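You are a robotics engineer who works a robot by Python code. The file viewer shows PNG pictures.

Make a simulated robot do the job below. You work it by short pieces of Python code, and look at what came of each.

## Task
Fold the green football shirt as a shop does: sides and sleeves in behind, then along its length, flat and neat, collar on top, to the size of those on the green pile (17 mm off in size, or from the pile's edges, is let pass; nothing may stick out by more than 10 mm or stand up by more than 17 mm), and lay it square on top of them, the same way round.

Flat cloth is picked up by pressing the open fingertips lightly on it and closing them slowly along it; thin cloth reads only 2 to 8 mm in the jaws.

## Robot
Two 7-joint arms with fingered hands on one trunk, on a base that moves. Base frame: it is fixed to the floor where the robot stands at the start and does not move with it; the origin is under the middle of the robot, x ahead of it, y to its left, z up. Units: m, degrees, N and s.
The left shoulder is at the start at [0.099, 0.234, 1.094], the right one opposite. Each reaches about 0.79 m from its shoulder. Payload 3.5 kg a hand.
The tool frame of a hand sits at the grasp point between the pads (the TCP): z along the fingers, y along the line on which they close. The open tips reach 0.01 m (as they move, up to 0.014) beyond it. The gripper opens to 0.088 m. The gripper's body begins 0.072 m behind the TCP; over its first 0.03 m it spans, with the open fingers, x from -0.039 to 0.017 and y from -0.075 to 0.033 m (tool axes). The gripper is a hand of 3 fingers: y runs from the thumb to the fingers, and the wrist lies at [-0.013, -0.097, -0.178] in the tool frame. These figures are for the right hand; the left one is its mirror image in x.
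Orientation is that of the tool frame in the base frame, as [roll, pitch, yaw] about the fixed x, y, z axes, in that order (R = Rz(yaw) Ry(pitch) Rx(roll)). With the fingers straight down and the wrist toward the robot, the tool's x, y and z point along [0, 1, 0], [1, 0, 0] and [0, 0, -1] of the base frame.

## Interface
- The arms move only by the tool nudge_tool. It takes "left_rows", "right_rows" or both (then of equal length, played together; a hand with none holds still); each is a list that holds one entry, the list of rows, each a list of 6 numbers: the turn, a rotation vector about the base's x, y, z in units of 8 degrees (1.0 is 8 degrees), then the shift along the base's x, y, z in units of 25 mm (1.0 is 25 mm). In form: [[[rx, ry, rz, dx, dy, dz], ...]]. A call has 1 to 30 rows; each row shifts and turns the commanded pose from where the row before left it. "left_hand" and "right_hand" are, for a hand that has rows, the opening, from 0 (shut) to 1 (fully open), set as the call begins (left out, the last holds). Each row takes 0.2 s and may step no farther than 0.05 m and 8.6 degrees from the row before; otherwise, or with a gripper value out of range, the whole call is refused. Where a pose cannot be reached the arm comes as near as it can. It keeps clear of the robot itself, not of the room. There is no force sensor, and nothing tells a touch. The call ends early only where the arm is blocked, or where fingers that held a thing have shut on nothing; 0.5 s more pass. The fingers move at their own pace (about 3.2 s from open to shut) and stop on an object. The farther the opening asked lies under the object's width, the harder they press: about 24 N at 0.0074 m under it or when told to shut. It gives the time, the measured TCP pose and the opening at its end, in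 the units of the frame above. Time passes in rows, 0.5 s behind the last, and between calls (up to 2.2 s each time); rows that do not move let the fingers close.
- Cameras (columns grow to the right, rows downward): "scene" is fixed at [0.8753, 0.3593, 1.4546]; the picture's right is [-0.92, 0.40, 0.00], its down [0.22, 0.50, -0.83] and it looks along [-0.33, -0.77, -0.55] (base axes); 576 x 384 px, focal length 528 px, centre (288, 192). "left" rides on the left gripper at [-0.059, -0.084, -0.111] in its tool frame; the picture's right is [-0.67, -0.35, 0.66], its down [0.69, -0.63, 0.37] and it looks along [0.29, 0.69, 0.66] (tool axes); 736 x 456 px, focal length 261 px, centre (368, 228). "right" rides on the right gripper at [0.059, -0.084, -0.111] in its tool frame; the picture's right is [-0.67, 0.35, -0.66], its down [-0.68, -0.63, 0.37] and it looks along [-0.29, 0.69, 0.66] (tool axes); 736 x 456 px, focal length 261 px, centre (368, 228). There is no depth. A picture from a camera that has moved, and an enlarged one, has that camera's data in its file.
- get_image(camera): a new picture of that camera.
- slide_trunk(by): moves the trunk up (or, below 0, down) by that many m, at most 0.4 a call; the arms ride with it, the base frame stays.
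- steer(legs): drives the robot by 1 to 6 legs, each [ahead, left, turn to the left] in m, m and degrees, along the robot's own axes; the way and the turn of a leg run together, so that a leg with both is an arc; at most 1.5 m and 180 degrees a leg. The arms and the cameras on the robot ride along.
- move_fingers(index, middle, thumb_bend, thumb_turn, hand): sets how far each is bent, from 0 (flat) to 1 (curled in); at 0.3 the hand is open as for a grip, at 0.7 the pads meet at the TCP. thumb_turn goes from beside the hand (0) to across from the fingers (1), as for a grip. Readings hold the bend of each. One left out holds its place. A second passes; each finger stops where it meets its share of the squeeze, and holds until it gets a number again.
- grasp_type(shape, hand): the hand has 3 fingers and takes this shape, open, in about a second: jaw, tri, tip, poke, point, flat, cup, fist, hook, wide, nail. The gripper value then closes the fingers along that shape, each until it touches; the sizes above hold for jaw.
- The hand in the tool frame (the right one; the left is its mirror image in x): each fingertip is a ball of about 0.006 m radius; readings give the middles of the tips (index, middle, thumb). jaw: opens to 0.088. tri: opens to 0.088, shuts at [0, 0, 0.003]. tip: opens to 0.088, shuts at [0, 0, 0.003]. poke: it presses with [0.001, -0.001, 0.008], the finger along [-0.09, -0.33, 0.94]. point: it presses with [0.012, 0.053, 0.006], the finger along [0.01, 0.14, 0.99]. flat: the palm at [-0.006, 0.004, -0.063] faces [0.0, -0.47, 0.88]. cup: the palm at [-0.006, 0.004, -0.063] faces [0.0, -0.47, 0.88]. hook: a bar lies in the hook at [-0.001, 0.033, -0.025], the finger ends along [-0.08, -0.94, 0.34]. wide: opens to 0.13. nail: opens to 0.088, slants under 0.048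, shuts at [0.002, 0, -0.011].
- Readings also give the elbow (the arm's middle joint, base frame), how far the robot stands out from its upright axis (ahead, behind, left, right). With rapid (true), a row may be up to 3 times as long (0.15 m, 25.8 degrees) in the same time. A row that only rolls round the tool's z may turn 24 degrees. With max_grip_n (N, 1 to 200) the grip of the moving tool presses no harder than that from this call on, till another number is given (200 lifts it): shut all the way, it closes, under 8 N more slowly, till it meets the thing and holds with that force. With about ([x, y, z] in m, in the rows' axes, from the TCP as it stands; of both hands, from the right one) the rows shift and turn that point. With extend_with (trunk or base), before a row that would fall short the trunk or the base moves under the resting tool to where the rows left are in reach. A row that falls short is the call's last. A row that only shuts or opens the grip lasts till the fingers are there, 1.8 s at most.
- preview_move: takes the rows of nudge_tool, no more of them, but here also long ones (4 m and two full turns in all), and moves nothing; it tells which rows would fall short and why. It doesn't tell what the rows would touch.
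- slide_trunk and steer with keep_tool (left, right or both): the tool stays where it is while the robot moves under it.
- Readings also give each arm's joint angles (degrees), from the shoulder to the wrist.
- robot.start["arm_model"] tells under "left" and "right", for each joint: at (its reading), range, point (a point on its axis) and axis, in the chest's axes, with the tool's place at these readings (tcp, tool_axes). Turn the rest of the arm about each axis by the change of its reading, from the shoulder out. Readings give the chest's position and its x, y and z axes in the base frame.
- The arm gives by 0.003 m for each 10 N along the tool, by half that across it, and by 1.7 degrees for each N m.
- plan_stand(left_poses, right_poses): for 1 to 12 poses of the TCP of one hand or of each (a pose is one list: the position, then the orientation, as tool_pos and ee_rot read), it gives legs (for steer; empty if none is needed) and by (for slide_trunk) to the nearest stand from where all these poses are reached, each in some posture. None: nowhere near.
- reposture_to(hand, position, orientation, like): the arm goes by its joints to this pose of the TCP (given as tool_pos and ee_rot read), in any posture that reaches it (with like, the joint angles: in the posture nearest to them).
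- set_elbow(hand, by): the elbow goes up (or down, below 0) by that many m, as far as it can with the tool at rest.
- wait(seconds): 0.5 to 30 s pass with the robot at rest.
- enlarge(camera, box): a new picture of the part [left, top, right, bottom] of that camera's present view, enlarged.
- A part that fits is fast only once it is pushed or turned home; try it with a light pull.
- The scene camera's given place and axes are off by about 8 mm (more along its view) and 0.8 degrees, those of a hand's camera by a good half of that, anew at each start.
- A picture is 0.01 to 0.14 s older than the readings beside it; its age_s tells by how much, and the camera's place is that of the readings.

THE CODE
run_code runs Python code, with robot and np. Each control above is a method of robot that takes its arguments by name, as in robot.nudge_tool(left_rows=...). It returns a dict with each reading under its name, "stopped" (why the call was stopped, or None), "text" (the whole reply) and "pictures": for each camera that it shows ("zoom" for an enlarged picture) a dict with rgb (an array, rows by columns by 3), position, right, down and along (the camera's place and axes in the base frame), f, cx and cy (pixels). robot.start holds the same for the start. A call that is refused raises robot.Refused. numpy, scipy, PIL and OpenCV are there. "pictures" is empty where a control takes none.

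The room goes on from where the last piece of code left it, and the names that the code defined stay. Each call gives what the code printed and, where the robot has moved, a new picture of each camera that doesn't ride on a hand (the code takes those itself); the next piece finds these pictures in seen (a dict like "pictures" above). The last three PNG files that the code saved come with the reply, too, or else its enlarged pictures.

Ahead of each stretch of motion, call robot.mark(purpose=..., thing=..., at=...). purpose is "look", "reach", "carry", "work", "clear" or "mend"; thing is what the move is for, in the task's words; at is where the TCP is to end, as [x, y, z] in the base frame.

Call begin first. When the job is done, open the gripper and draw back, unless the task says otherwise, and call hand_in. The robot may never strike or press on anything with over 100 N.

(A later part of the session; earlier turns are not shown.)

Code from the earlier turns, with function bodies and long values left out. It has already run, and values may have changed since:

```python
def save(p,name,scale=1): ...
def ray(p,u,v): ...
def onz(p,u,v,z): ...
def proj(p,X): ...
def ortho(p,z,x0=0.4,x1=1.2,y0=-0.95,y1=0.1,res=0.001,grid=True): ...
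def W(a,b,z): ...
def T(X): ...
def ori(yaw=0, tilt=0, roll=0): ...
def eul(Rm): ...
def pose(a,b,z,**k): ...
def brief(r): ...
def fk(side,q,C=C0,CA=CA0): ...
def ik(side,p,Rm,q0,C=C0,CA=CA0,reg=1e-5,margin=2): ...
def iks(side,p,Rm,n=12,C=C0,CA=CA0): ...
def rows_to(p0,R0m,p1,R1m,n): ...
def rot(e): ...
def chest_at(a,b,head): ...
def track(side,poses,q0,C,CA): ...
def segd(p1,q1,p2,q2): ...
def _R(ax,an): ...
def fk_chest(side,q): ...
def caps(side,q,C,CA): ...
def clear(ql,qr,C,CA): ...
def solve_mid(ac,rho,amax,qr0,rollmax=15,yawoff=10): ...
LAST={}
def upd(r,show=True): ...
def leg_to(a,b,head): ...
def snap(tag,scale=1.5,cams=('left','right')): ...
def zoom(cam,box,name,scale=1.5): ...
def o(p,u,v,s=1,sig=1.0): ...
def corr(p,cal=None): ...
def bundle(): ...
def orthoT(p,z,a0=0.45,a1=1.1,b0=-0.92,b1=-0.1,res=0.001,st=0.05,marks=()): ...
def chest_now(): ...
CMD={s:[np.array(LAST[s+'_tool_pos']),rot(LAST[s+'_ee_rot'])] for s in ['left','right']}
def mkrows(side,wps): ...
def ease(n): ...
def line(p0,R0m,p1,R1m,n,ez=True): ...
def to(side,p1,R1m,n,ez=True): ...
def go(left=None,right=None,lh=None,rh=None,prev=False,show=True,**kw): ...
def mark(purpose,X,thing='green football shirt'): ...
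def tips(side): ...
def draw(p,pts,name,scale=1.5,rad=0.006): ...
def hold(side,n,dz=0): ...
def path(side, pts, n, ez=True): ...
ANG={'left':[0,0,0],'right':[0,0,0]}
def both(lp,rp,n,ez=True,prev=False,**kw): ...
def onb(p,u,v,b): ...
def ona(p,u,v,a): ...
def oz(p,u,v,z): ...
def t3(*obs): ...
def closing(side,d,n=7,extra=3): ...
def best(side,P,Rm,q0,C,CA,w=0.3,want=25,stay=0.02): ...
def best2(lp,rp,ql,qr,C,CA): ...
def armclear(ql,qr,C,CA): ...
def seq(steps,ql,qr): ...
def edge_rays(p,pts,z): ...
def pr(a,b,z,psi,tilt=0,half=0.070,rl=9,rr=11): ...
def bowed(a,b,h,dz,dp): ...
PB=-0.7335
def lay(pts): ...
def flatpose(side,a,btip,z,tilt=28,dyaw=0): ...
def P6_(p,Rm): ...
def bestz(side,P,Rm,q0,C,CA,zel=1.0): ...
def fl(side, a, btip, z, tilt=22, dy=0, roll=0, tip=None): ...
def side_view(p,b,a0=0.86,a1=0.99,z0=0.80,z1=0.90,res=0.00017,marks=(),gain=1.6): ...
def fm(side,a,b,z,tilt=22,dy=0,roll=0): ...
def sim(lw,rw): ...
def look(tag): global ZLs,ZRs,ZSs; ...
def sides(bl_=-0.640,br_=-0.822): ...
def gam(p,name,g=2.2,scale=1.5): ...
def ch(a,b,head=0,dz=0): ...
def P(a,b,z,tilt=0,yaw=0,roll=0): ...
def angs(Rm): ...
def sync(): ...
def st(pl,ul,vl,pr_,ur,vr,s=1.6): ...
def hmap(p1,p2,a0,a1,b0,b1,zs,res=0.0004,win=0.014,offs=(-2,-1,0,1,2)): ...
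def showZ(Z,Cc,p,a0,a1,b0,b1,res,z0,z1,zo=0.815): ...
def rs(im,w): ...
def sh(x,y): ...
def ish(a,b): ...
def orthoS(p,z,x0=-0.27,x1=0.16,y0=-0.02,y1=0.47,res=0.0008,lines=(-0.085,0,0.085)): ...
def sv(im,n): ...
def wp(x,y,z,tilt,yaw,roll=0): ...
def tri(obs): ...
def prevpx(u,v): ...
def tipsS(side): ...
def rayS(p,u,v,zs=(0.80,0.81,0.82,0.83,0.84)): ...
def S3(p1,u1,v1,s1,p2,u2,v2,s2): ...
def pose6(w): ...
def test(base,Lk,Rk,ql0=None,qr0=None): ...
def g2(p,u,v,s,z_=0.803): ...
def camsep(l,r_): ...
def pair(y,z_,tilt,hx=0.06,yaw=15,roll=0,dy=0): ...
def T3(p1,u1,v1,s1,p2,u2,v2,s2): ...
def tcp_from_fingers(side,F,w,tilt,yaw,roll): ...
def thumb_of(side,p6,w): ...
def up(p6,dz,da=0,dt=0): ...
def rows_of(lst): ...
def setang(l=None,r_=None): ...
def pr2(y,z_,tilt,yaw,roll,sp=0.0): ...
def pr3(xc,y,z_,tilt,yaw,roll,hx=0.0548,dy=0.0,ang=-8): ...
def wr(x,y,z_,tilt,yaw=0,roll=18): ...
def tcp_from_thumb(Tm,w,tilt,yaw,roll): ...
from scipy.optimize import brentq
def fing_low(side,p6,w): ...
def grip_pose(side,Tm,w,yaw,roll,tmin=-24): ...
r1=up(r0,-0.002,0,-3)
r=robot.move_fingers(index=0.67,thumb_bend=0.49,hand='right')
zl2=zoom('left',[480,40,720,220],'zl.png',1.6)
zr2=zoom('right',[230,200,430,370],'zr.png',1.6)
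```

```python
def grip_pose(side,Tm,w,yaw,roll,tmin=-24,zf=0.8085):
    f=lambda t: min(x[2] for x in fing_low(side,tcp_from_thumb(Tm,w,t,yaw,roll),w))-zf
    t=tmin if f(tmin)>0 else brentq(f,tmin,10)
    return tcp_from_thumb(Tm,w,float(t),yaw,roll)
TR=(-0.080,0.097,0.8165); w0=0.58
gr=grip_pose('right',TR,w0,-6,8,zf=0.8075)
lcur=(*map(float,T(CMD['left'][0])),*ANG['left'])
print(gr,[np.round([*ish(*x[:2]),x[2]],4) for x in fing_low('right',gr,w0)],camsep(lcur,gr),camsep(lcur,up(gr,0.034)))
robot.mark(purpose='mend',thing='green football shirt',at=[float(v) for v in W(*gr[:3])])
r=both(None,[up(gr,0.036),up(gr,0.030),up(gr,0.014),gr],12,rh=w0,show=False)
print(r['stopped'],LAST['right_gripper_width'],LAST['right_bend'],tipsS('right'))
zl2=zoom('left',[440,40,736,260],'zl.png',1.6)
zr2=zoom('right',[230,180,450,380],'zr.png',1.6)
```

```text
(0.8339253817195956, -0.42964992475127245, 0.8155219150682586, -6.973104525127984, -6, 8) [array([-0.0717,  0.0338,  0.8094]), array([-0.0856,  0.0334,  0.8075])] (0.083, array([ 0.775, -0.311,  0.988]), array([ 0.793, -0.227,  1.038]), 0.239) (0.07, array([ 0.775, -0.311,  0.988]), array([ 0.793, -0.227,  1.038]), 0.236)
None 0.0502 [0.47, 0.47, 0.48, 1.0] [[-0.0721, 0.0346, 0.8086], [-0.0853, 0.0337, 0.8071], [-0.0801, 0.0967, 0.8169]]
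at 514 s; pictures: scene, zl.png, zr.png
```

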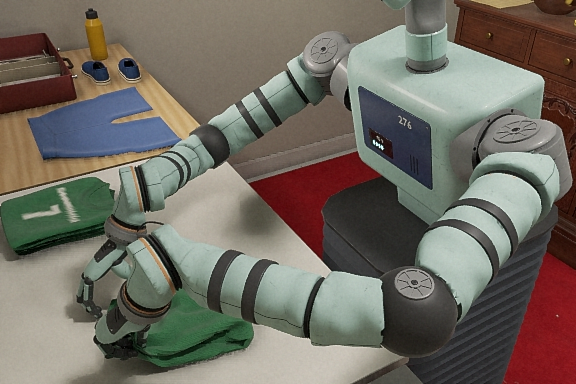

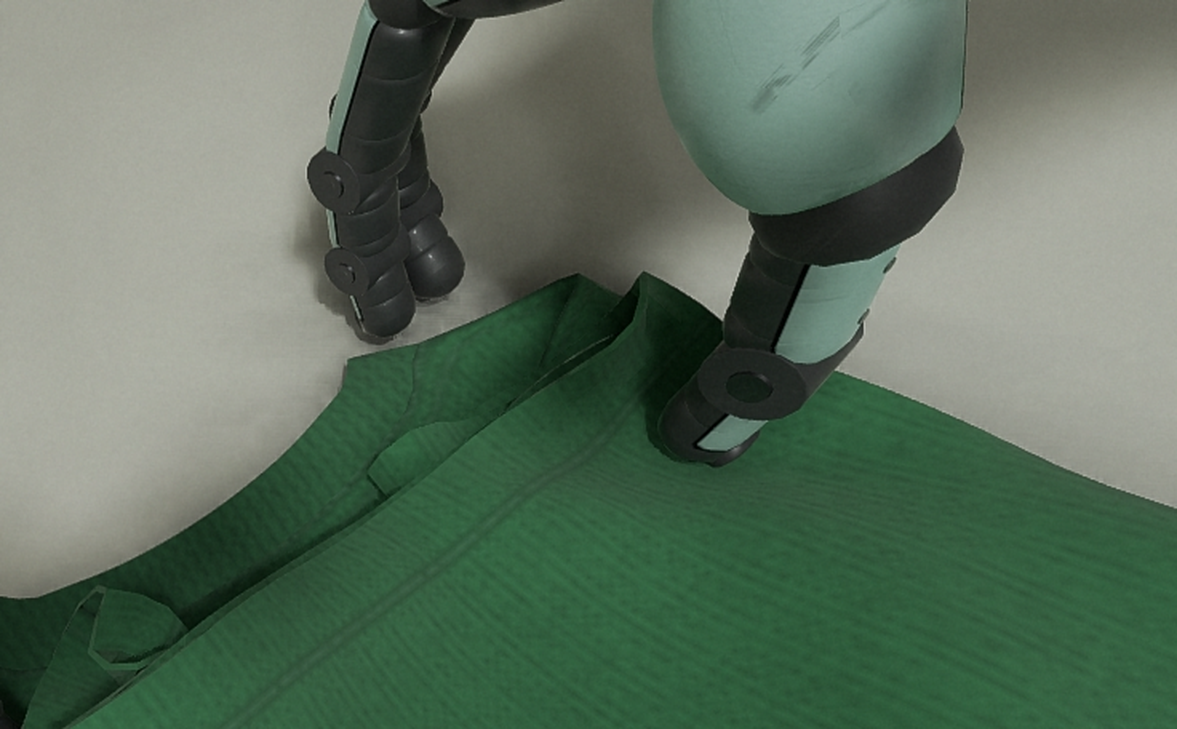

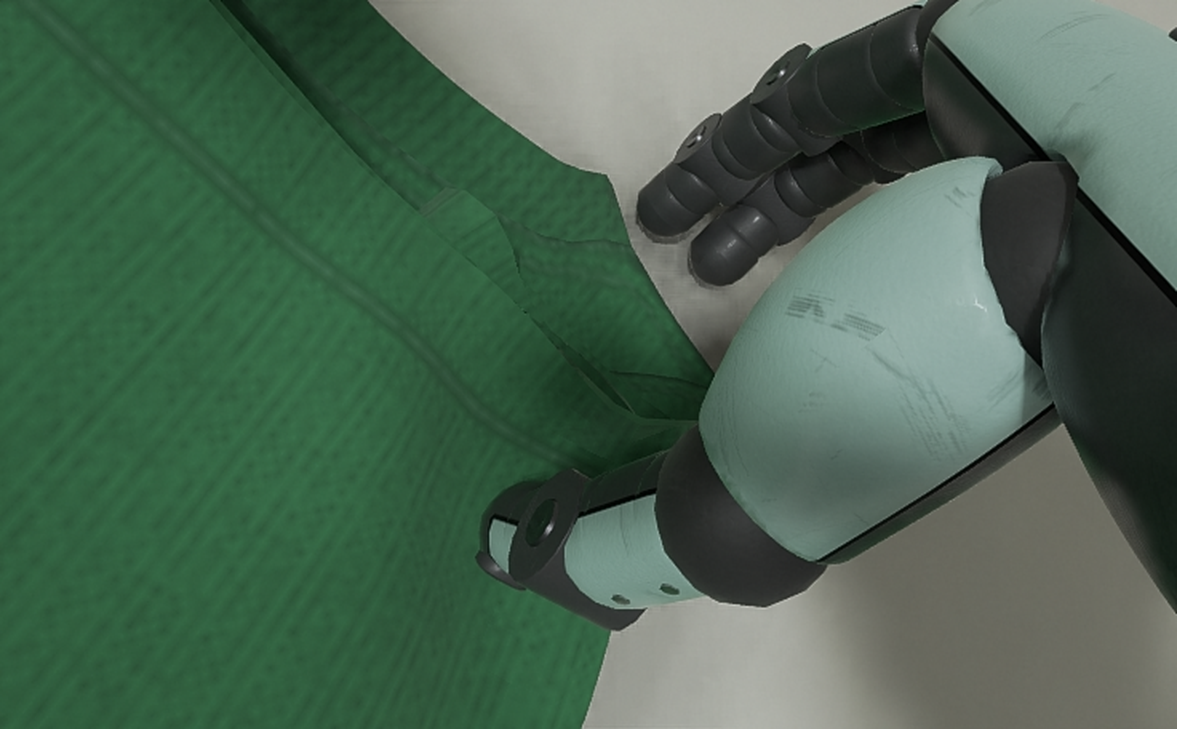

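```python
cr=[]
for k in range(1,15):
    w=max(0.03,w0-0.068*k); f=1-(w-0.03)/(w0-0.03)
    cr.append(grip_pose('right',(TR[0],TR[1]-0.006*f,TR[2]),w,-6+2*f,8+3*f,tmin=-22,zf=0.8073))
print(np.round(cr,3)[:,[0,1,2,3]].tolist())
r=go(right=rows_of(cr),rh=0,show=False); setang(None,cr[-1])
print(r['stopped'],LAST['right_gripper_width'],LAST['right_bend'],tipsS('right'))
e=cr[-1]; r2=(e[0]-0.008,e[1]-0.001,0.8515,-15,-3,13)
robot.mark(purpose='carry',thing='green football shirt',at=[float(v) for v in W(*r2[:3])])
r=both(None,[r2],6,show=False)
print(r['stopped'],LAST['right_gripper_width'],tipsS('right'),tipsS('left'))
zl2=zoom('left',[340,40,736,320],'zl.png',1.6)
zr2=zoom('right',[130,100,450,380],'zr.png',1.6)
z5=zoom('scene',[70,260,260,384],'z5.png',1.6)
```

```text
[[0.832, -0.429, 0.815, -7.837], [0.83, -0.429, 0.815, -8.679], [0.827, -0.429, 0.815, -9.743], [0.825, -0.429, 0.815, -11.131], [0.823, -0.428, 0.815, -13.02], [0.821, -0.428, 0.815, -15.747], [0.819, -0.428, 0.815, -20.06], [0.817, -0.428, 0.816, -22.0], [0.816, -0.428, 0.816, -22.0], [0.816, -0.428, 0.816, -22.0], [0.816, -0.428, 0.816, -22.0], [0.816, -0.428, 0.816, -22.0], [0.816, -0.428, 0.816, -22.0], [0.816, -0.428, 0.816, -22.0]]
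None 0.0 [0.7, 0.71, 0.66, 1.0] [[-0.0743, 0.0818, 0.8142], [-0.088, 0.0801, 0.8101], [-0.0797, 0.096, 0.8189]]
None 0.0 [[-0.0757, 0.0881, 0.8497], [-0.0894, 0.0871, 0.845], [-0.0818, 0.102, 0.8523]] [[0.0504, 0.077, 0.8471], [0.0626, 0.0788, 0.8449], [0.0541, 0.0894, 0.8517]]
at 520 s; pictures: scene, zl.png, zr.png, z5.png
```

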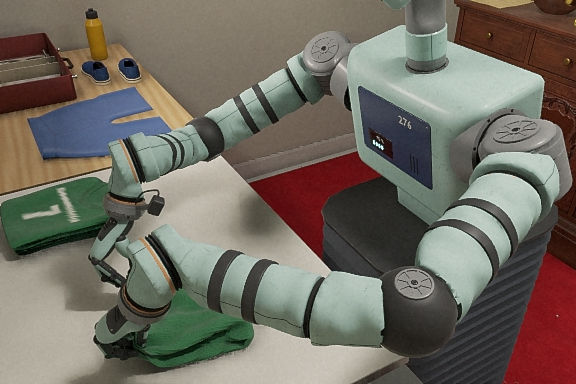

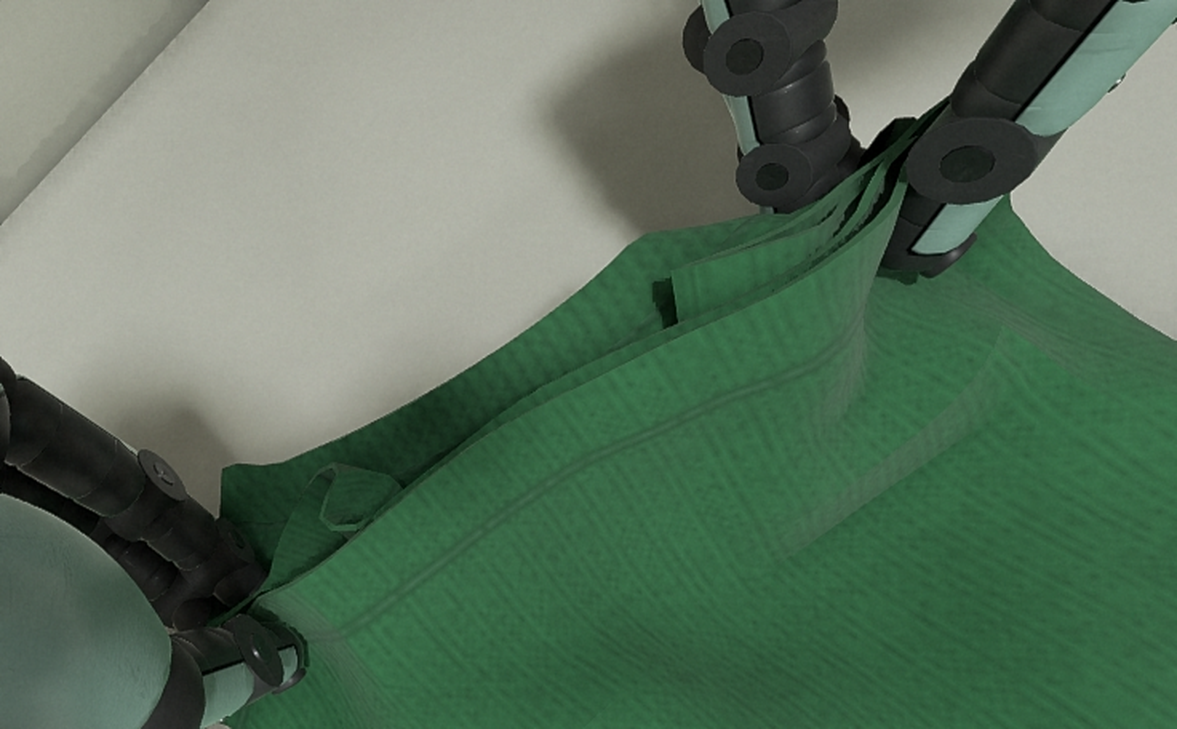

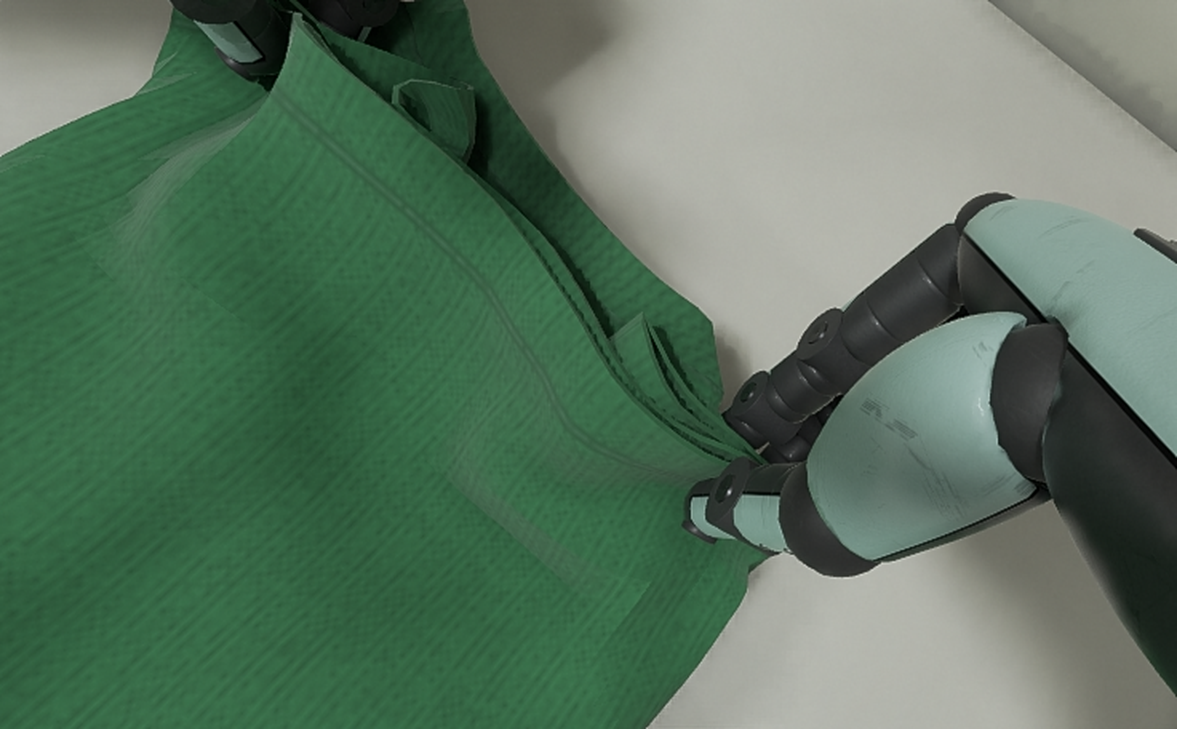

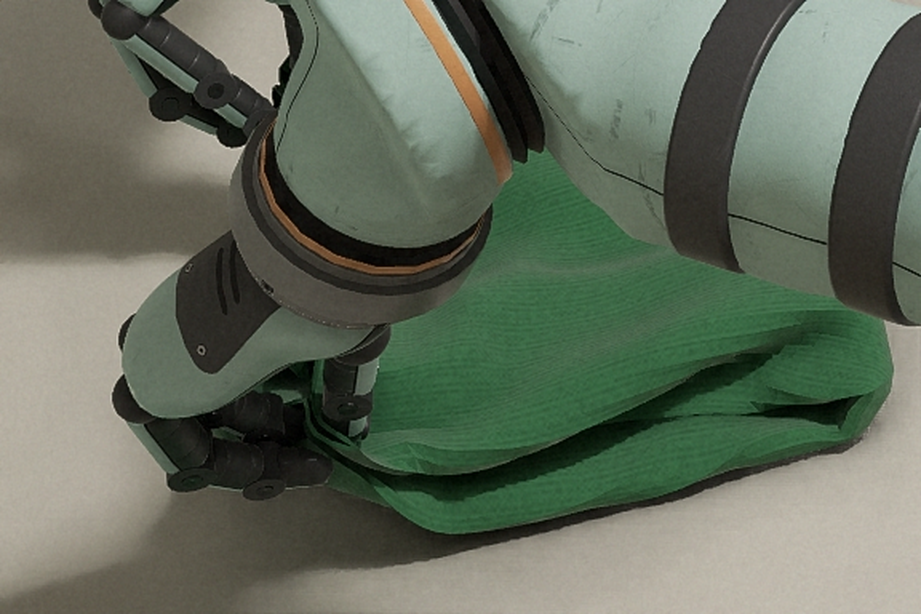

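```python
lc=T(CMD['left'][0]); rc=T(CMD['right'][0]); print(lc,rc,ANG,np.linalg.norm(lc-rc))
def pp(a,b,z_,tilt,yaw=4,roll=13,da=0.0,dz=0.0,hx=0.0695): return (a+da,b+hx,z_+dz,tilt,-yaw,-roll),(a-da,b-hx,z_-dz,tilt,yaw,roll)
bc=(lc[1]+rc[1])/2
lift=[pp(0.815,bc,0.90,-10,da=0.011,dz=0.001),pp(0.805,bc,0.96,-3,da=0.006,dz=0.003),pp(0.805,bc,1.015,3,da=0.002,dz=0.004),pp(0.815,bc,1.06,6,dz=0.004)]
lift=[((l[0],l[1],l[2],l[3],l[4]-k,l[5]),(r_[0],r_[1],r_[2],r_[3],r_[4]-k,r_[5])) for (l,r_),k in zip(lift,[6.5,3.5,1,0])]
lp=[k[0] for k in lift]; rp=[k[1] for k in lift]
print(camsep(lp[0],rp[0]),camsep(lp[-1],rp[-1]))
r=both(lp,rp,16,prev=True)
lay=[pp(0.815,PB,1.06,6,dz=0.004),pp(0.99,PB,1.045,6,dz=0.004),pp(0.985,PB,1.01,10,dz=0.004),pp(0.935,PB,0.977,20,dz=0.003,da=-0.001),pp(0.878,PB,0.930,30,dz=0.002,da=-0.002),pp(0.826,PB,0.888,38,dz=0.001,da=-0.003),pp(0.795,PB,0.868,42,da=-0.003),pp(0.72,PB,0.87,42,da=-0.003)]
test((0.222,PB,0),[k[0] for k in lay],[k[1] for k in lay],LAST['left_joint angles'],LAST['right_joint angles'])
```

```text
[ 0.8364 -0.2927  0.8513] [ 0.8084 -0.429   0.8515] {'left': [np.float64(-12.544439585531144), np.float64(-13.119402985074627), np.float64(-13.559701492537313)], 'right': [np.float64(-15.0), np.float64(-3.0), np.float64(13.0)]} 0.13907952882856833
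(0.085, array([ 0.759, -0.312,  1.035]), array([ 0.771, -0.228,  1.086]), 0.255) (0.088, array([ 0.717, -0.317,  1.176]), array([ 0.705, -0.231,  1.223]), 0.26)
every row is in reach
left fingertips at the last pose, as now bent (base frame): [[0.85, -0.204, 1.063], [0.848, -0.191, 1.061], [0.837, -0.201, 1.063]]
right fingertips at the last pose, as now bent (base frame): [[0.86, -0.33, 1.054], [0.864, -0.343, 1.05], [0.846, -0.338, 1.052]]
0        L 0.000 [100, 56, -58, 101, 94, -90, 96] R 0.000 [80, 35, -24, 101, 87, -123, 96] clear 0.089 elb [ 0.58 -0.36  1.15] [ 0.6  -1.05  1.03]
1        L 0.000 [107, 27, -57, 32, 92, -71, 47] R 0.000 [101, 22, -28, 34, 69, -80, 46] clear 0.089 elb [ 0.62 -0.5   1.14] [ 0.62 -0.95  1.11]
2        L 0.000 [100, 33, -59, 49, 84, -65, 56] R 0.000 [91, 25, -30, 49, 64, -77, 52] clear 0.089 elb [ 0.62 -0.46  1.11] [ 0.62 -0.98  1.06]
3        L 0.000 [87, 44, -57, 82, 60, -65, 80] R 0.000 [73, 30, -29, 81, 51, -78, 65] clear 0.089 elb [ 0.6  -0.39  1.06] [ 0.59 -1.04  0.98]
4        L 0.000 [71, 47, -54, 103, 35, -68, 95] R 0.000 [57, 31, -30, 101, 33, -73, 72] clear 0.089 elb [ 0.57 -0.35  1.  ] [ 0.54 -1.07  0.91]
5        L 0.000 [58, 46, -54, 114, 13, -71, 104] R 0.000 [43, 31, -33, 112, 13, -66, 76] clear 0.089 elb [ 0.53 -0.34  0.94] [ 0.49 -1.08  0.86]
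6        L 0.000 [51, 46, -56, 119, 2, -72, 108] R 0.000 [36, 30, -35, 117, 1, -62, 79] clear 0.089 elb [ 0.51 -0.33  0.92] [ 0.45 -1.09  0.84]
7        L 0.000 [33, 38, -46, 132, -2, -77, 93] R 0.000 [21, 22, -31, 131, -2, -66, 66] clear 0.089 elb [ 0.44 -0.34  0.85] [ 0.38 -1.06  0.8 ]
at 520 s; pictures: scene
```

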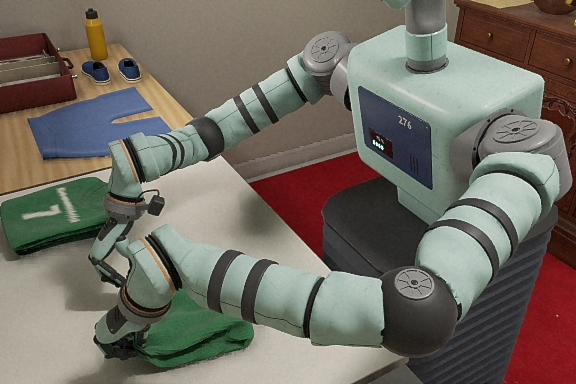

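```python
print(T(LAST['left_elbow']),T(LAST['right_elbow']),LAST['left_joint angles'],LAST['right_joint angles'])
ql=LAST['left_joint angles']
for dz in (0,0.06):
    print(dz); test((0.222,PB,0,dz),[k[0] for k in lay],[k[1] for k in lay],ql,ql)
Sx=robot.get_image(camera='scene')['pictures']['scene']; Sx['cam']='scene'
print([oz(Sx,u,v,0.80) for u,v in [(214,143),(160,85),(120,45),(182,146),(45,157),(30,120),(137,88)]])
```

```text
[ 0.598  -0.0167  1.047 ] [ 0.5665 -0.6725  0.942 ] [85.6, 42.8, -66.6, 78.8, 94.7, -74.1, 68.5] [65.9, 30.1, -33.6, 89.0, 80.4, -111.3, 93.8]
0
0        L 0.000 [100, 56, -59, 101, 94, -90, 96] R 0.000 [99, 56, -59, 102, 93, -89, 96] clear 0.089 elb [ 0.58 -0.36  1.15] [ 0.58 -1.11  1.14]
1        L 0.000 [107, 27, -57, 32, 92, -71, 47] R 0.000 [106, 28, -57, 34, 91, -71, 48] clear 0.089 elb [ 0.62 -0.5   1.14] [ 0.62 -0.97  1.14]
2        L 0.000 [100, 33, -60, 49, 84, -65, 56] R 0.000 [99, 34, -59, 50, 83, -64, 57] clear 0.089 elb [ 0.62 -0.46  1.11] [ 0.62 -1.01  1.11]
3        L 0.000 [87, 44, -57, 82, 60, -65, 80] R 0.000 [86, 44, -57, 82, 59, -64, 79] clear 0.089 elb [ 0.6  -0.39  1.06] [ 0.6  -1.08  1.06]
4        L 0.000 [72, 47, -54, 103, 35, -68, 96] R 0.000 [71, 47, -54, 102, 34, -67, 95] clear 0.089 elb [ 0.57 -0.35  1.  ] [ 0.57 -1.11  1.  ]
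5        L 0.000 [59, 47, -55, 114, 13, -71, 105] R 0.000 [58, 46, -54, 113, 13, -69, 103] clear 0.089 elb [ 0.53 -0.34  0.95] [ 0.53 -1.13  0.94]
6        L 0.000 [52, 46, -57, 119, 2, -72, 109] R 0.000 [52, 46, -56, 117, 2, -71, 107] clear 0.089 elb [ 0.51 -0.33  0.92] [ 0.51 -1.13  0.92]
7        L 0.000 [36, 41, -49, 132, -2, -79, 98] R 0.000 [37, 41, -48, 132, -1, -78, 98] clear 0.089 elb [ 0.45 -0.33  0.86] [ 0.45 -1.13  0.87]
0.06
0        L 0.000 [94, 56, -62, 104, 85, -84, 97] R 0.000 [93, 56, -62, 105, 84, -83, 97] clear 0.089 elb [ 0.58 -0.35  1.18] [ 0.58 -1.12  1.17]
1        L 0.000 [100, 29, -58, 39, 87, -66, 50] R 0.000 [99, 29, -58, 40, 86, -65, 51] clear 0.089 elb [ 0.62 -0.48  1.17] [ 0.62 -0.98  1.16]
2        L 0.000 [94, 33, -61, 51, 78, -59, 58] R 0.000 [93, 33, -60, 52, 77, -59, 58] clear 0.089 elb [ 0.62 -0.46  1.14] [ 0.62 -1.01  1.13]
3        L 0.000 [80, 41, -57, 81, 51, -60, 80] R 0.000 [79, 41, -56, 80, 51, -59, 79] clear 0.089 elb [ 0.59 -0.39  1.09] [ 0.59 -1.07  1.08]
4        L 0.000 [64, 43, -54, 99, 25, -63, 94] R 0.000 [63, 42, -53, 98, 24, -61, 93] clear 0.089 elb [ 0.55 -0.36  1.02] [ 0.55 -1.1   1.01]
5        L 0.000 [51, 42, -54, 108, 1, -63, 103] R 0.000 [50, 41, -53, 107, 1, -61, 102] clear 0.089 elb [ 0.51 -0.35  0.96] [ 0.51 -1.12  0.96]
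6        L 0.000 [44, 41, -56, 111, -11, -63, 108] R 0.000 [44, 40, -54, 110, -12, -62, 106] clear 0.089 elb [ 0.48 -0.34  0.94] [ 0.48 -1.12  0.94]
7        L 0.000 [34, 41, -56, 124, -14, -72, 106] R 0.000 [34, 42, -55, 124, -14, -71, 106] clear 0.089 elb [ 0.44 -0.33  0.92] [ 0.44 -1.14  0.92]
[array([ 0.4588, -0.9014,  0.8   ]), array([ 0.4518, -1.3594,  0.8   ]), array([ 0.454 , -1.8358,  0.8   ]), array([ 0.5375, -0.9267,  0.8   ]), array([ 0.8544, -1.0386,  0.8   ]), array([ 0.8561, -1.284 ,  0.8   ]), array([ 0.5243, -1.3705,  0.8   ])]
at 520 s; pictures: none, as the robot has not moved
```

```python
robot.mark(purpose='carry',thing='green football shirt',at=[float(v) for v in W(0.795,PB+0.07,0.868)])
r=robot.set_elbow(hand='right',by=0.10); upd(r); sync()
print(r['stopped'],T(LAST['right_elbow']))
lift=[pp(0.816,bc,0.895,-10,da=0.011,dz=0.001),pp(0.808,bc,0.945,-3,da=0.006,dz=0.003),pp(0.812,bc,1.0,4,da=0.001,dz=0.004)]
lift=[((l[0],l[1],l[2],l[3],l[4]-k,l[5]),(r_[0],r_[1],r_[2],r_[3],r_[4]-k,r_[5])) for (l,r_),k in zip(lift,[6.5,3,0])]
lp=[k[0] for k in lift]; rp=[k[1] for k in lift]
r=both(lp,rp,14,prev=True)
if 'every row' in r['text']:
    r=both(lp,rp,14)
H=snap('h')
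z5=zoom('scene',[20,170,300,384],'z5.png',1.8)
```

```text
t 521.2 stopped None base [0.2542, -0.3288, 6.3]
  left tcp(abz) [ 0.8378 -0.2939  0.8505] [-166.8, 13.2, 86.3] w 0.0022 q [85.7, 42.9, -66.5, 79.0, 94.8, -74.2, 68.7]
     tips [[-0.0045, 0.006, 0.0034], [0.0078, 0.0038, 0.0032], [-0.0022, -0.0074, 0.0011]] bend [0.7, 0.71, 0.67, 1.0]
  right tcp(abz) [ 0.8092 -0.4293  0.8508] [-164.6, -12.5, 89.9] w 0.0 q [82.6, 45.2, -63.6, 89.9, 89.5, -85.7, 96.3]
     tips [[0.0052, 0.0021, 0.0025], [-0.0092, 0.003, 0.004], [0.0004, -0.0125, 0.0027]] bend [0.7, 0.71, 0.67, 1.0]
{'left': array([-12.8, -13.3, -13.5]), 'right': array([-15. ,  -3.2,  13. ])} {'left': array([ 0.8378, -0.2939,  0.8505]), 'right': array([ 0.8092, -0.4293,  0.8508])}
None [ 0.5862 -0.7119  1.037 ]
every row is in reach
left fingertips at the last pose, as now bent (base frame): [[0.847, -0.203, 1.003], [0.844, -0.19, 1.001], [0.833, -0.2, 1.004]]
right fingertips at the last pose, as now bent (base frame): [[0.855, -0.33, 0.995], [0.859, -0.343, 0.991], [0.841, -0.338, 0.993]]
t 524.5 stopped None base [0.2542, -0.3288, 6.3]
  left tcp(abz) [ 0.8127 -0.2912  1.0044] [175.8, 12.9, 91.8] w 0.0019 q [97.3, 55.7, -64.0, 103.3, 87.8, -83.9, 97.9]
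     tips [[-0.0045, 0.006, 0.0034], [0.0077, 0.0038, 0.0027], [-0.002, -0.0059, 0.0003]] bend [0.7, 0.71, 0.68, 1.0]
  right tcp(abz) [ 0.8111 -0.4303  0.9964] [175.8, -13.2, 101.7] w 0.0 q [90.7, 54.4, -56.6, 104.0, 86.4, -87.6, 95.7]
     tips [[0.0052, 0.0021, 0.0025], [-0.0103, 0.0026, 0.0044], [0.0004, -0.0125, 0.0027]] bend [0.7, 0.71, 0.67, 1.0]
   left measured - commanded (mm) [-0.3  0.2  0.4] deg [ 0.1 -0.1  0.2]
   right measured - commanded (mm) [0.1 0.1 0.4] deg [ 0.2 -0.   0.3]
at 525 s; pictures: scene, left_h.png, right_h.png, z5.png
```

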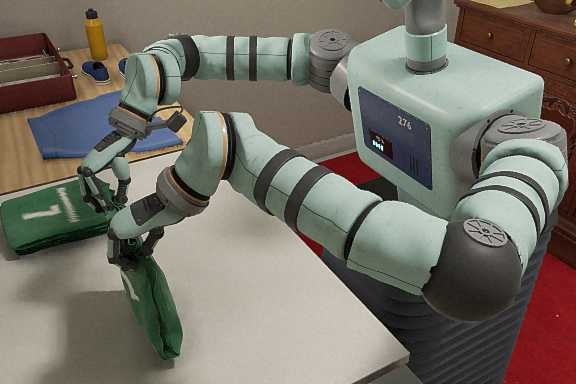

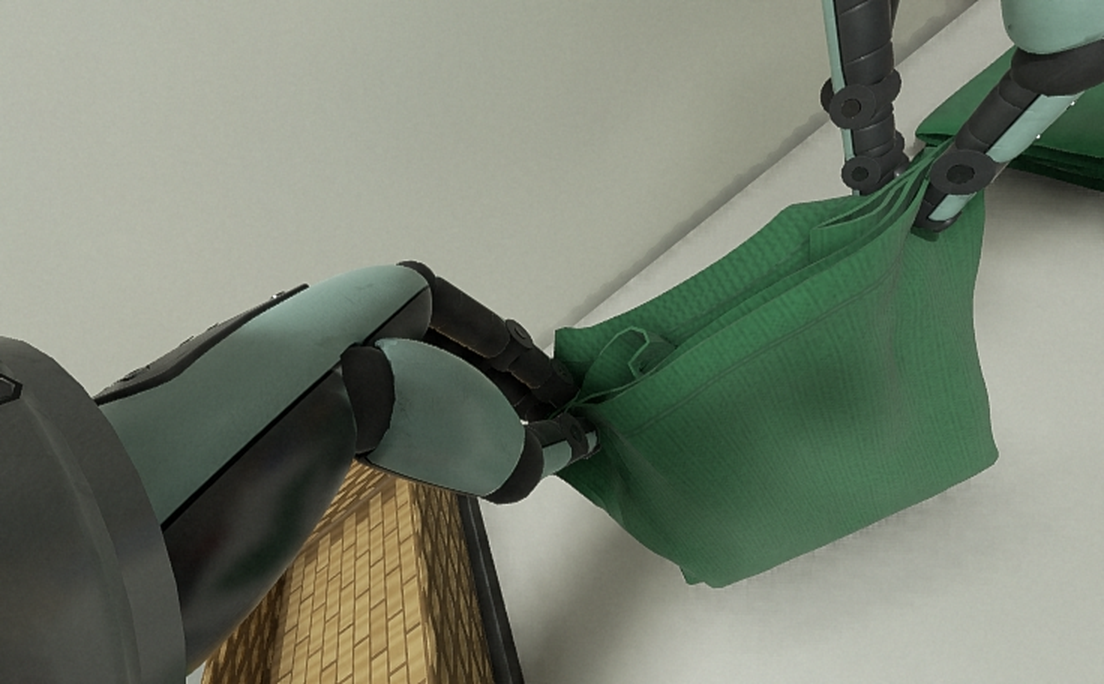

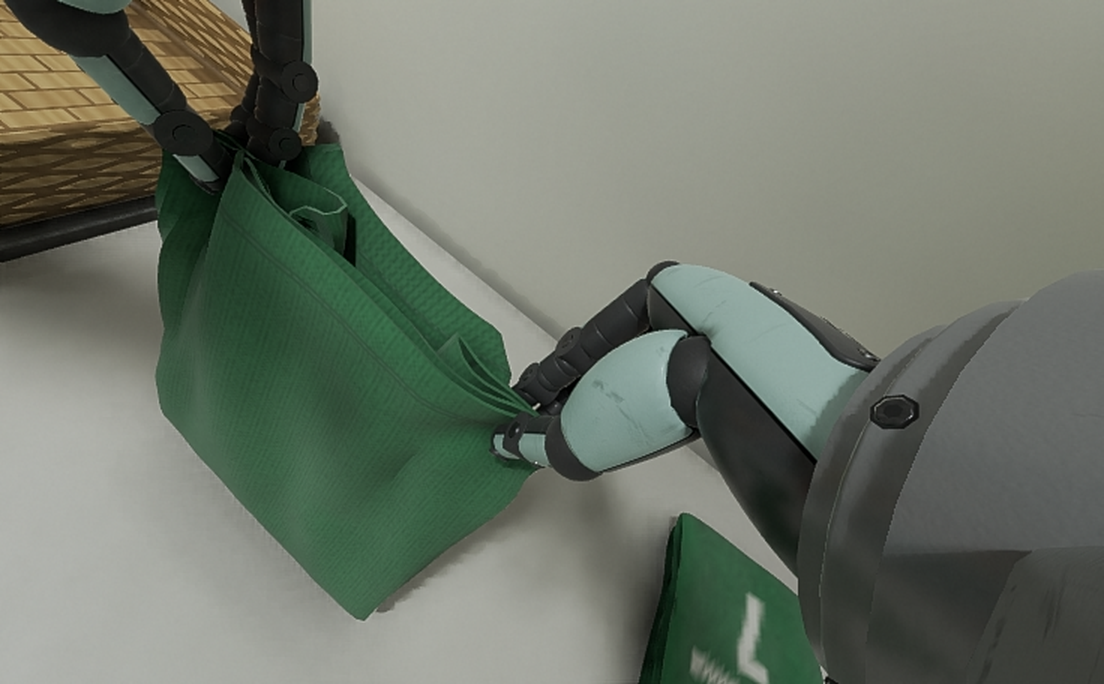

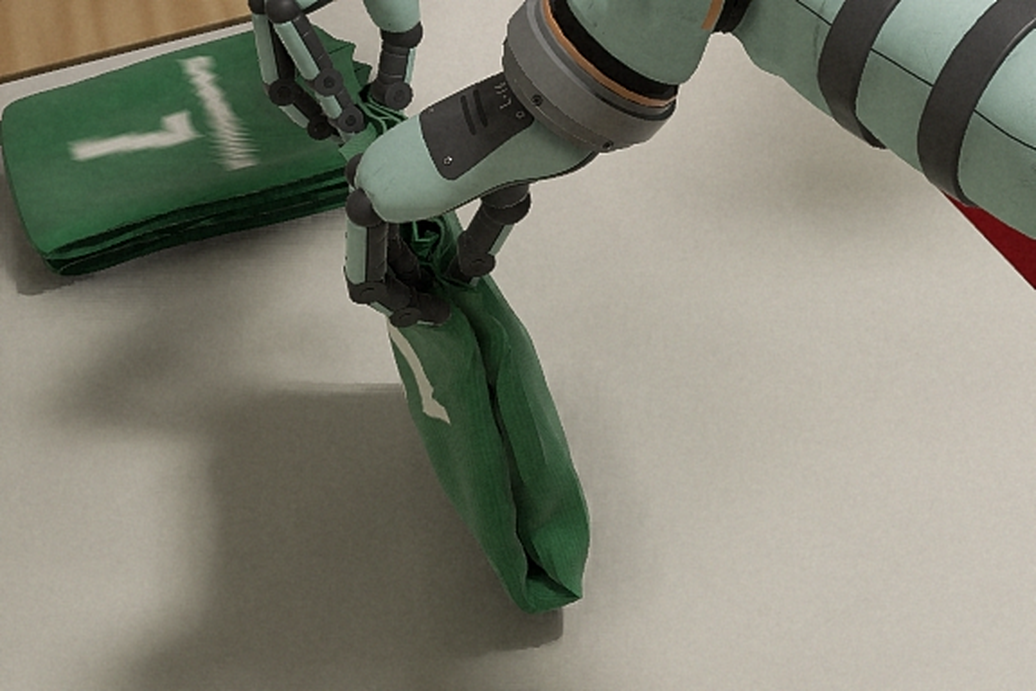

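```python
HL,HR=H['left'],H['right']
print('U right',T3(HL,998,458,1.5,HR,362,619,1.5))
print('U left',T3(HL,718,587,1.5,HR,160,405,1.5))
print('U left s',T3(HL,718,587,1.5,z5,581,598,1.8), T3(HL,688,583,1.5,z5,532,613,1.8))
print('Lcollar',T3(HL,556,330,1.5,HR,338,145,1.5),'Rcollar',T3(HL,790,205,1.5,HR,500,333,1.5))
print(T(LAST['left_tool_pos']),T(LAST['right_tool_pos']))
```

```text
U right ([0.7572, -0.438, 0.8358], [-0.099, 0.139], [[3.9, 2.9], [2.5, -3.2]])
U left ([0.7761, -0.2862, 0.8614], [0.0539, 0.1441], [[1.6, 2.5], [2.7, -1.7]])
U left s ([0.7841, -0.2794, 0.8148], [0.0619, 0.1373], [[1.5, 5.0], [-4.9, -0.0]]) ([0.8006, -0.2693, 0.8251], [0.0745, 0.1226], [[-1.5, -5.5], [5.7, 0.0]])
Lcollar ([0.8388, -0.308, 1.0173], [0.0422, 0.0787], [[1.0, 1.3], [1.1, -1.3]]) Rcollar ([0.825, -0.4008, 1.0061], [-0.0517, 0.0779], [[0.8, 1.0], [0.8, -0.9]])
[ 0.8127 -0.2912  1.0044] [ 0.8111 -0.4303  0.9964]
at 525 s; pictures: none, as the robot has not moved
```

```python
r=robot.slide_trunk(by=0.06); upd(r)
leg=leg_to(0.222,-0.728,0); print(leg)
r=robot.steer(legs=[leg]); upd(r); sync()
print(r['stopped'],T([*r['robot x, y, heading'][:2],0]),r['robot x, y, heading'][2])
H=snap('h')
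z5=zoom('scene',[0,60,260,280],'z5.png',1.8)
```

```text
t 526.8 stopped None base [0.2541, -0.3288, 6.3]
  left tcp(abz) [ 0.8136 -0.2915  1.063 ] [175.7, 13.1, 91.7] w 0.0019 q [89.8, 50.7, -61.0, 96.8, 85.6, -83.1, 92.7]
     tips [[-0.0045, 0.006, 0.0034], [0.0077, 0.0038, 0.0027], [-0.002, -0.0059, 0.0003]] bend [0.7, 0.71, 0.68, 1.0]
  right tcp(abz) [ 0.8116 -0.4301  1.055 ] [176.1, -13.2, 101.6] w 0.0 q [86.3, 50.5, -57.5, 97.3, 85.0, -84.3, 90.6]
     tips [[0.0052, 0.0021, 0.0037], [-0.0103, 0.0026, 0.0044], [0.0005, -0.0115, 0.0036]] bend [0.7, 0.71, 0.67, 1.0]
[0.007404821335251476, -0.3725364699371475, 0.20000000000000018]
t 529.7 stopped None base [0.3065, -0.6976, 6.6]
  left tcp(abz) [ 0.8191 -0.6634  1.0648] [175.6, 13.0, 92.0] w 0.0019 q [90.0, 50.9, -61.0, 97.0, 85.8, -83.2, 92.8]
     tips [[-0.0045, 0.006, 0.0034], [0.0077, 0.0038, 0.0027], [-0.0019, -0.0067, 0.0005]] bend [0.7, 0.71, 0.68, 1.0]
  right tcp(abz) [ 0.8178 -0.8026  1.0562] [176.0, -13.2, 101.9] w 0.0 q [86.3, 50.6, -57.4, 97.5, 85.1, -84.4, 90.7]
     tips [[0.0052, 0.0021, 0.0037], [-0.0103, 0.0026, 0.0044], [0.0005, -0.0115, 0.0036]] bend [0.7, 0.71, 0.67, 1.0]
{'left': array([  4.3,  -3.5, -13. ]), 'right': array([ 3.9,  4.5, 13.2])} {'left': array([ 0.8191, -0.6634,  1.0648]), 'right': array([ 0.8178, -0.8026,  1.0562])}
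None [ 0.2256 -0.7278  0.    ] 6.6
at 531 s; pictures: scene, left_h.png, right_h.png, z5.png
```

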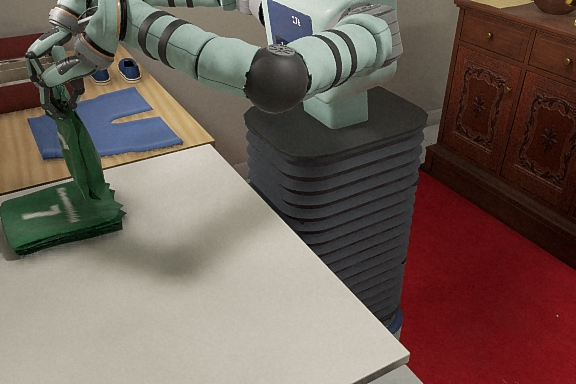

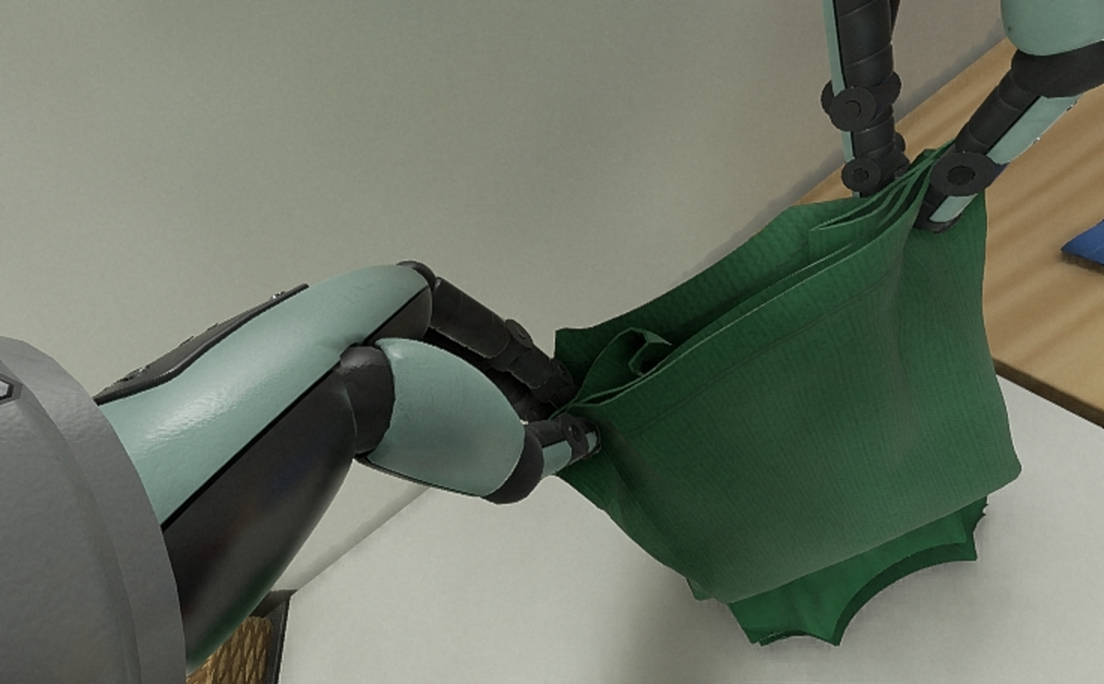

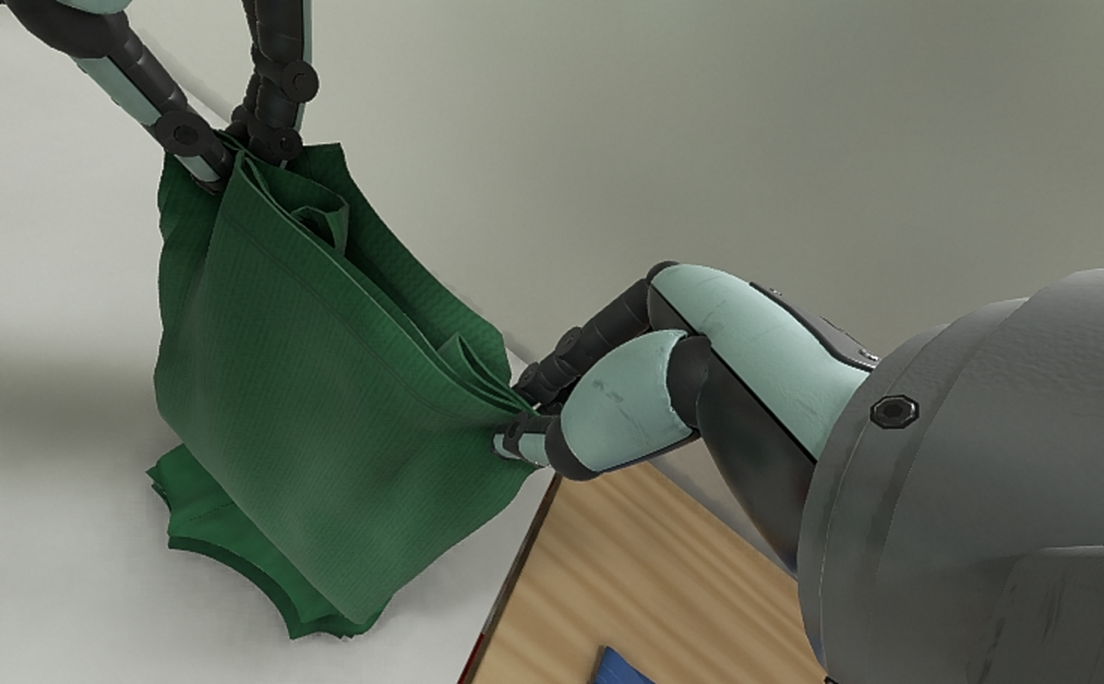

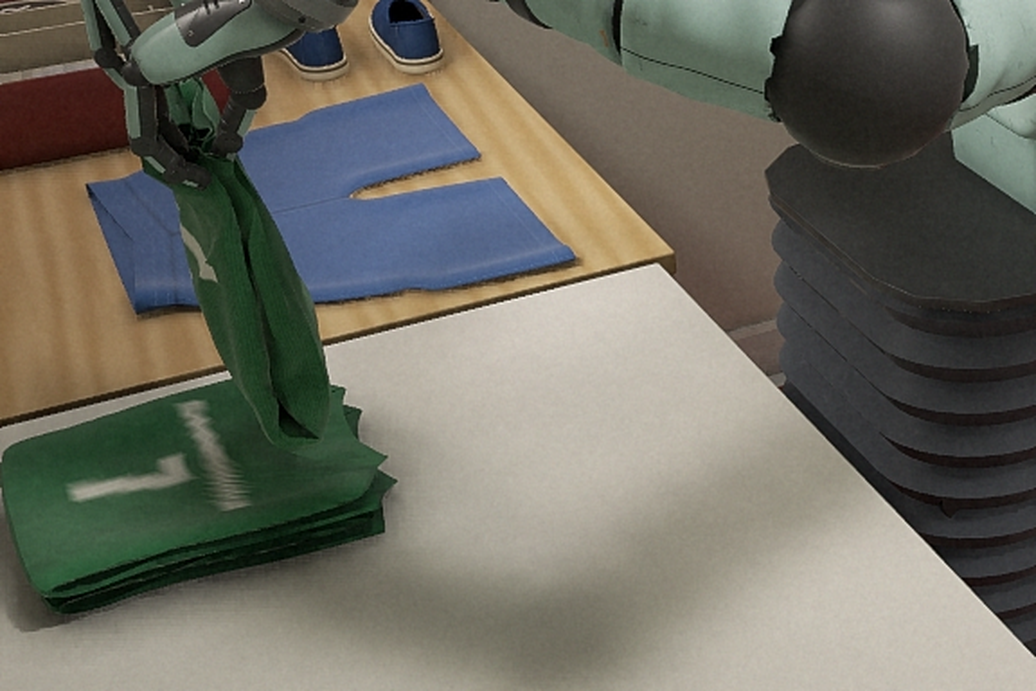

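```python
H=snap('hang2')
s0=snap('hang2',cams=('scene',))['scene']
print(T(np.array(LAST['left_tool_pos'])),T(np.array(LAST['right_tool_pos'])), LAST['left_opening'] if 'left_opening' in LAST else [k for k in LAST])
```

```text
[ 0.8191 -0.6634  1.0648] [ 0.8178 -0.8026  1.0562] ['stopped', 'time', 'left_tool_pos', 'left_ee_rot', 'left_gripper_width', 'left_shape', 'left_bend', 'left_fingertips', 'left_joint angles', 'left_elbow', 'right_tool_pos', 'right_ee_rot', 'right_gripper_width', 'right_shape', 'right_bend', 'right_fingertips', 'right_joint angles', 'right_elbow', 'trunk travel left (down, up)', 'robot x, y, heading', 'stands out', 'chest position', 'chest axes', 'arm_model', "left joints allow a turn about the tool's z of", "right joints allow a turn about the tool's z of", 'the left hand was carried 0.012 m aside', 'the right hand was carried 0.014 m aside']
at 531 s; pictures: left_hang2.png, right_hang2.png, scene_hang2.png
```

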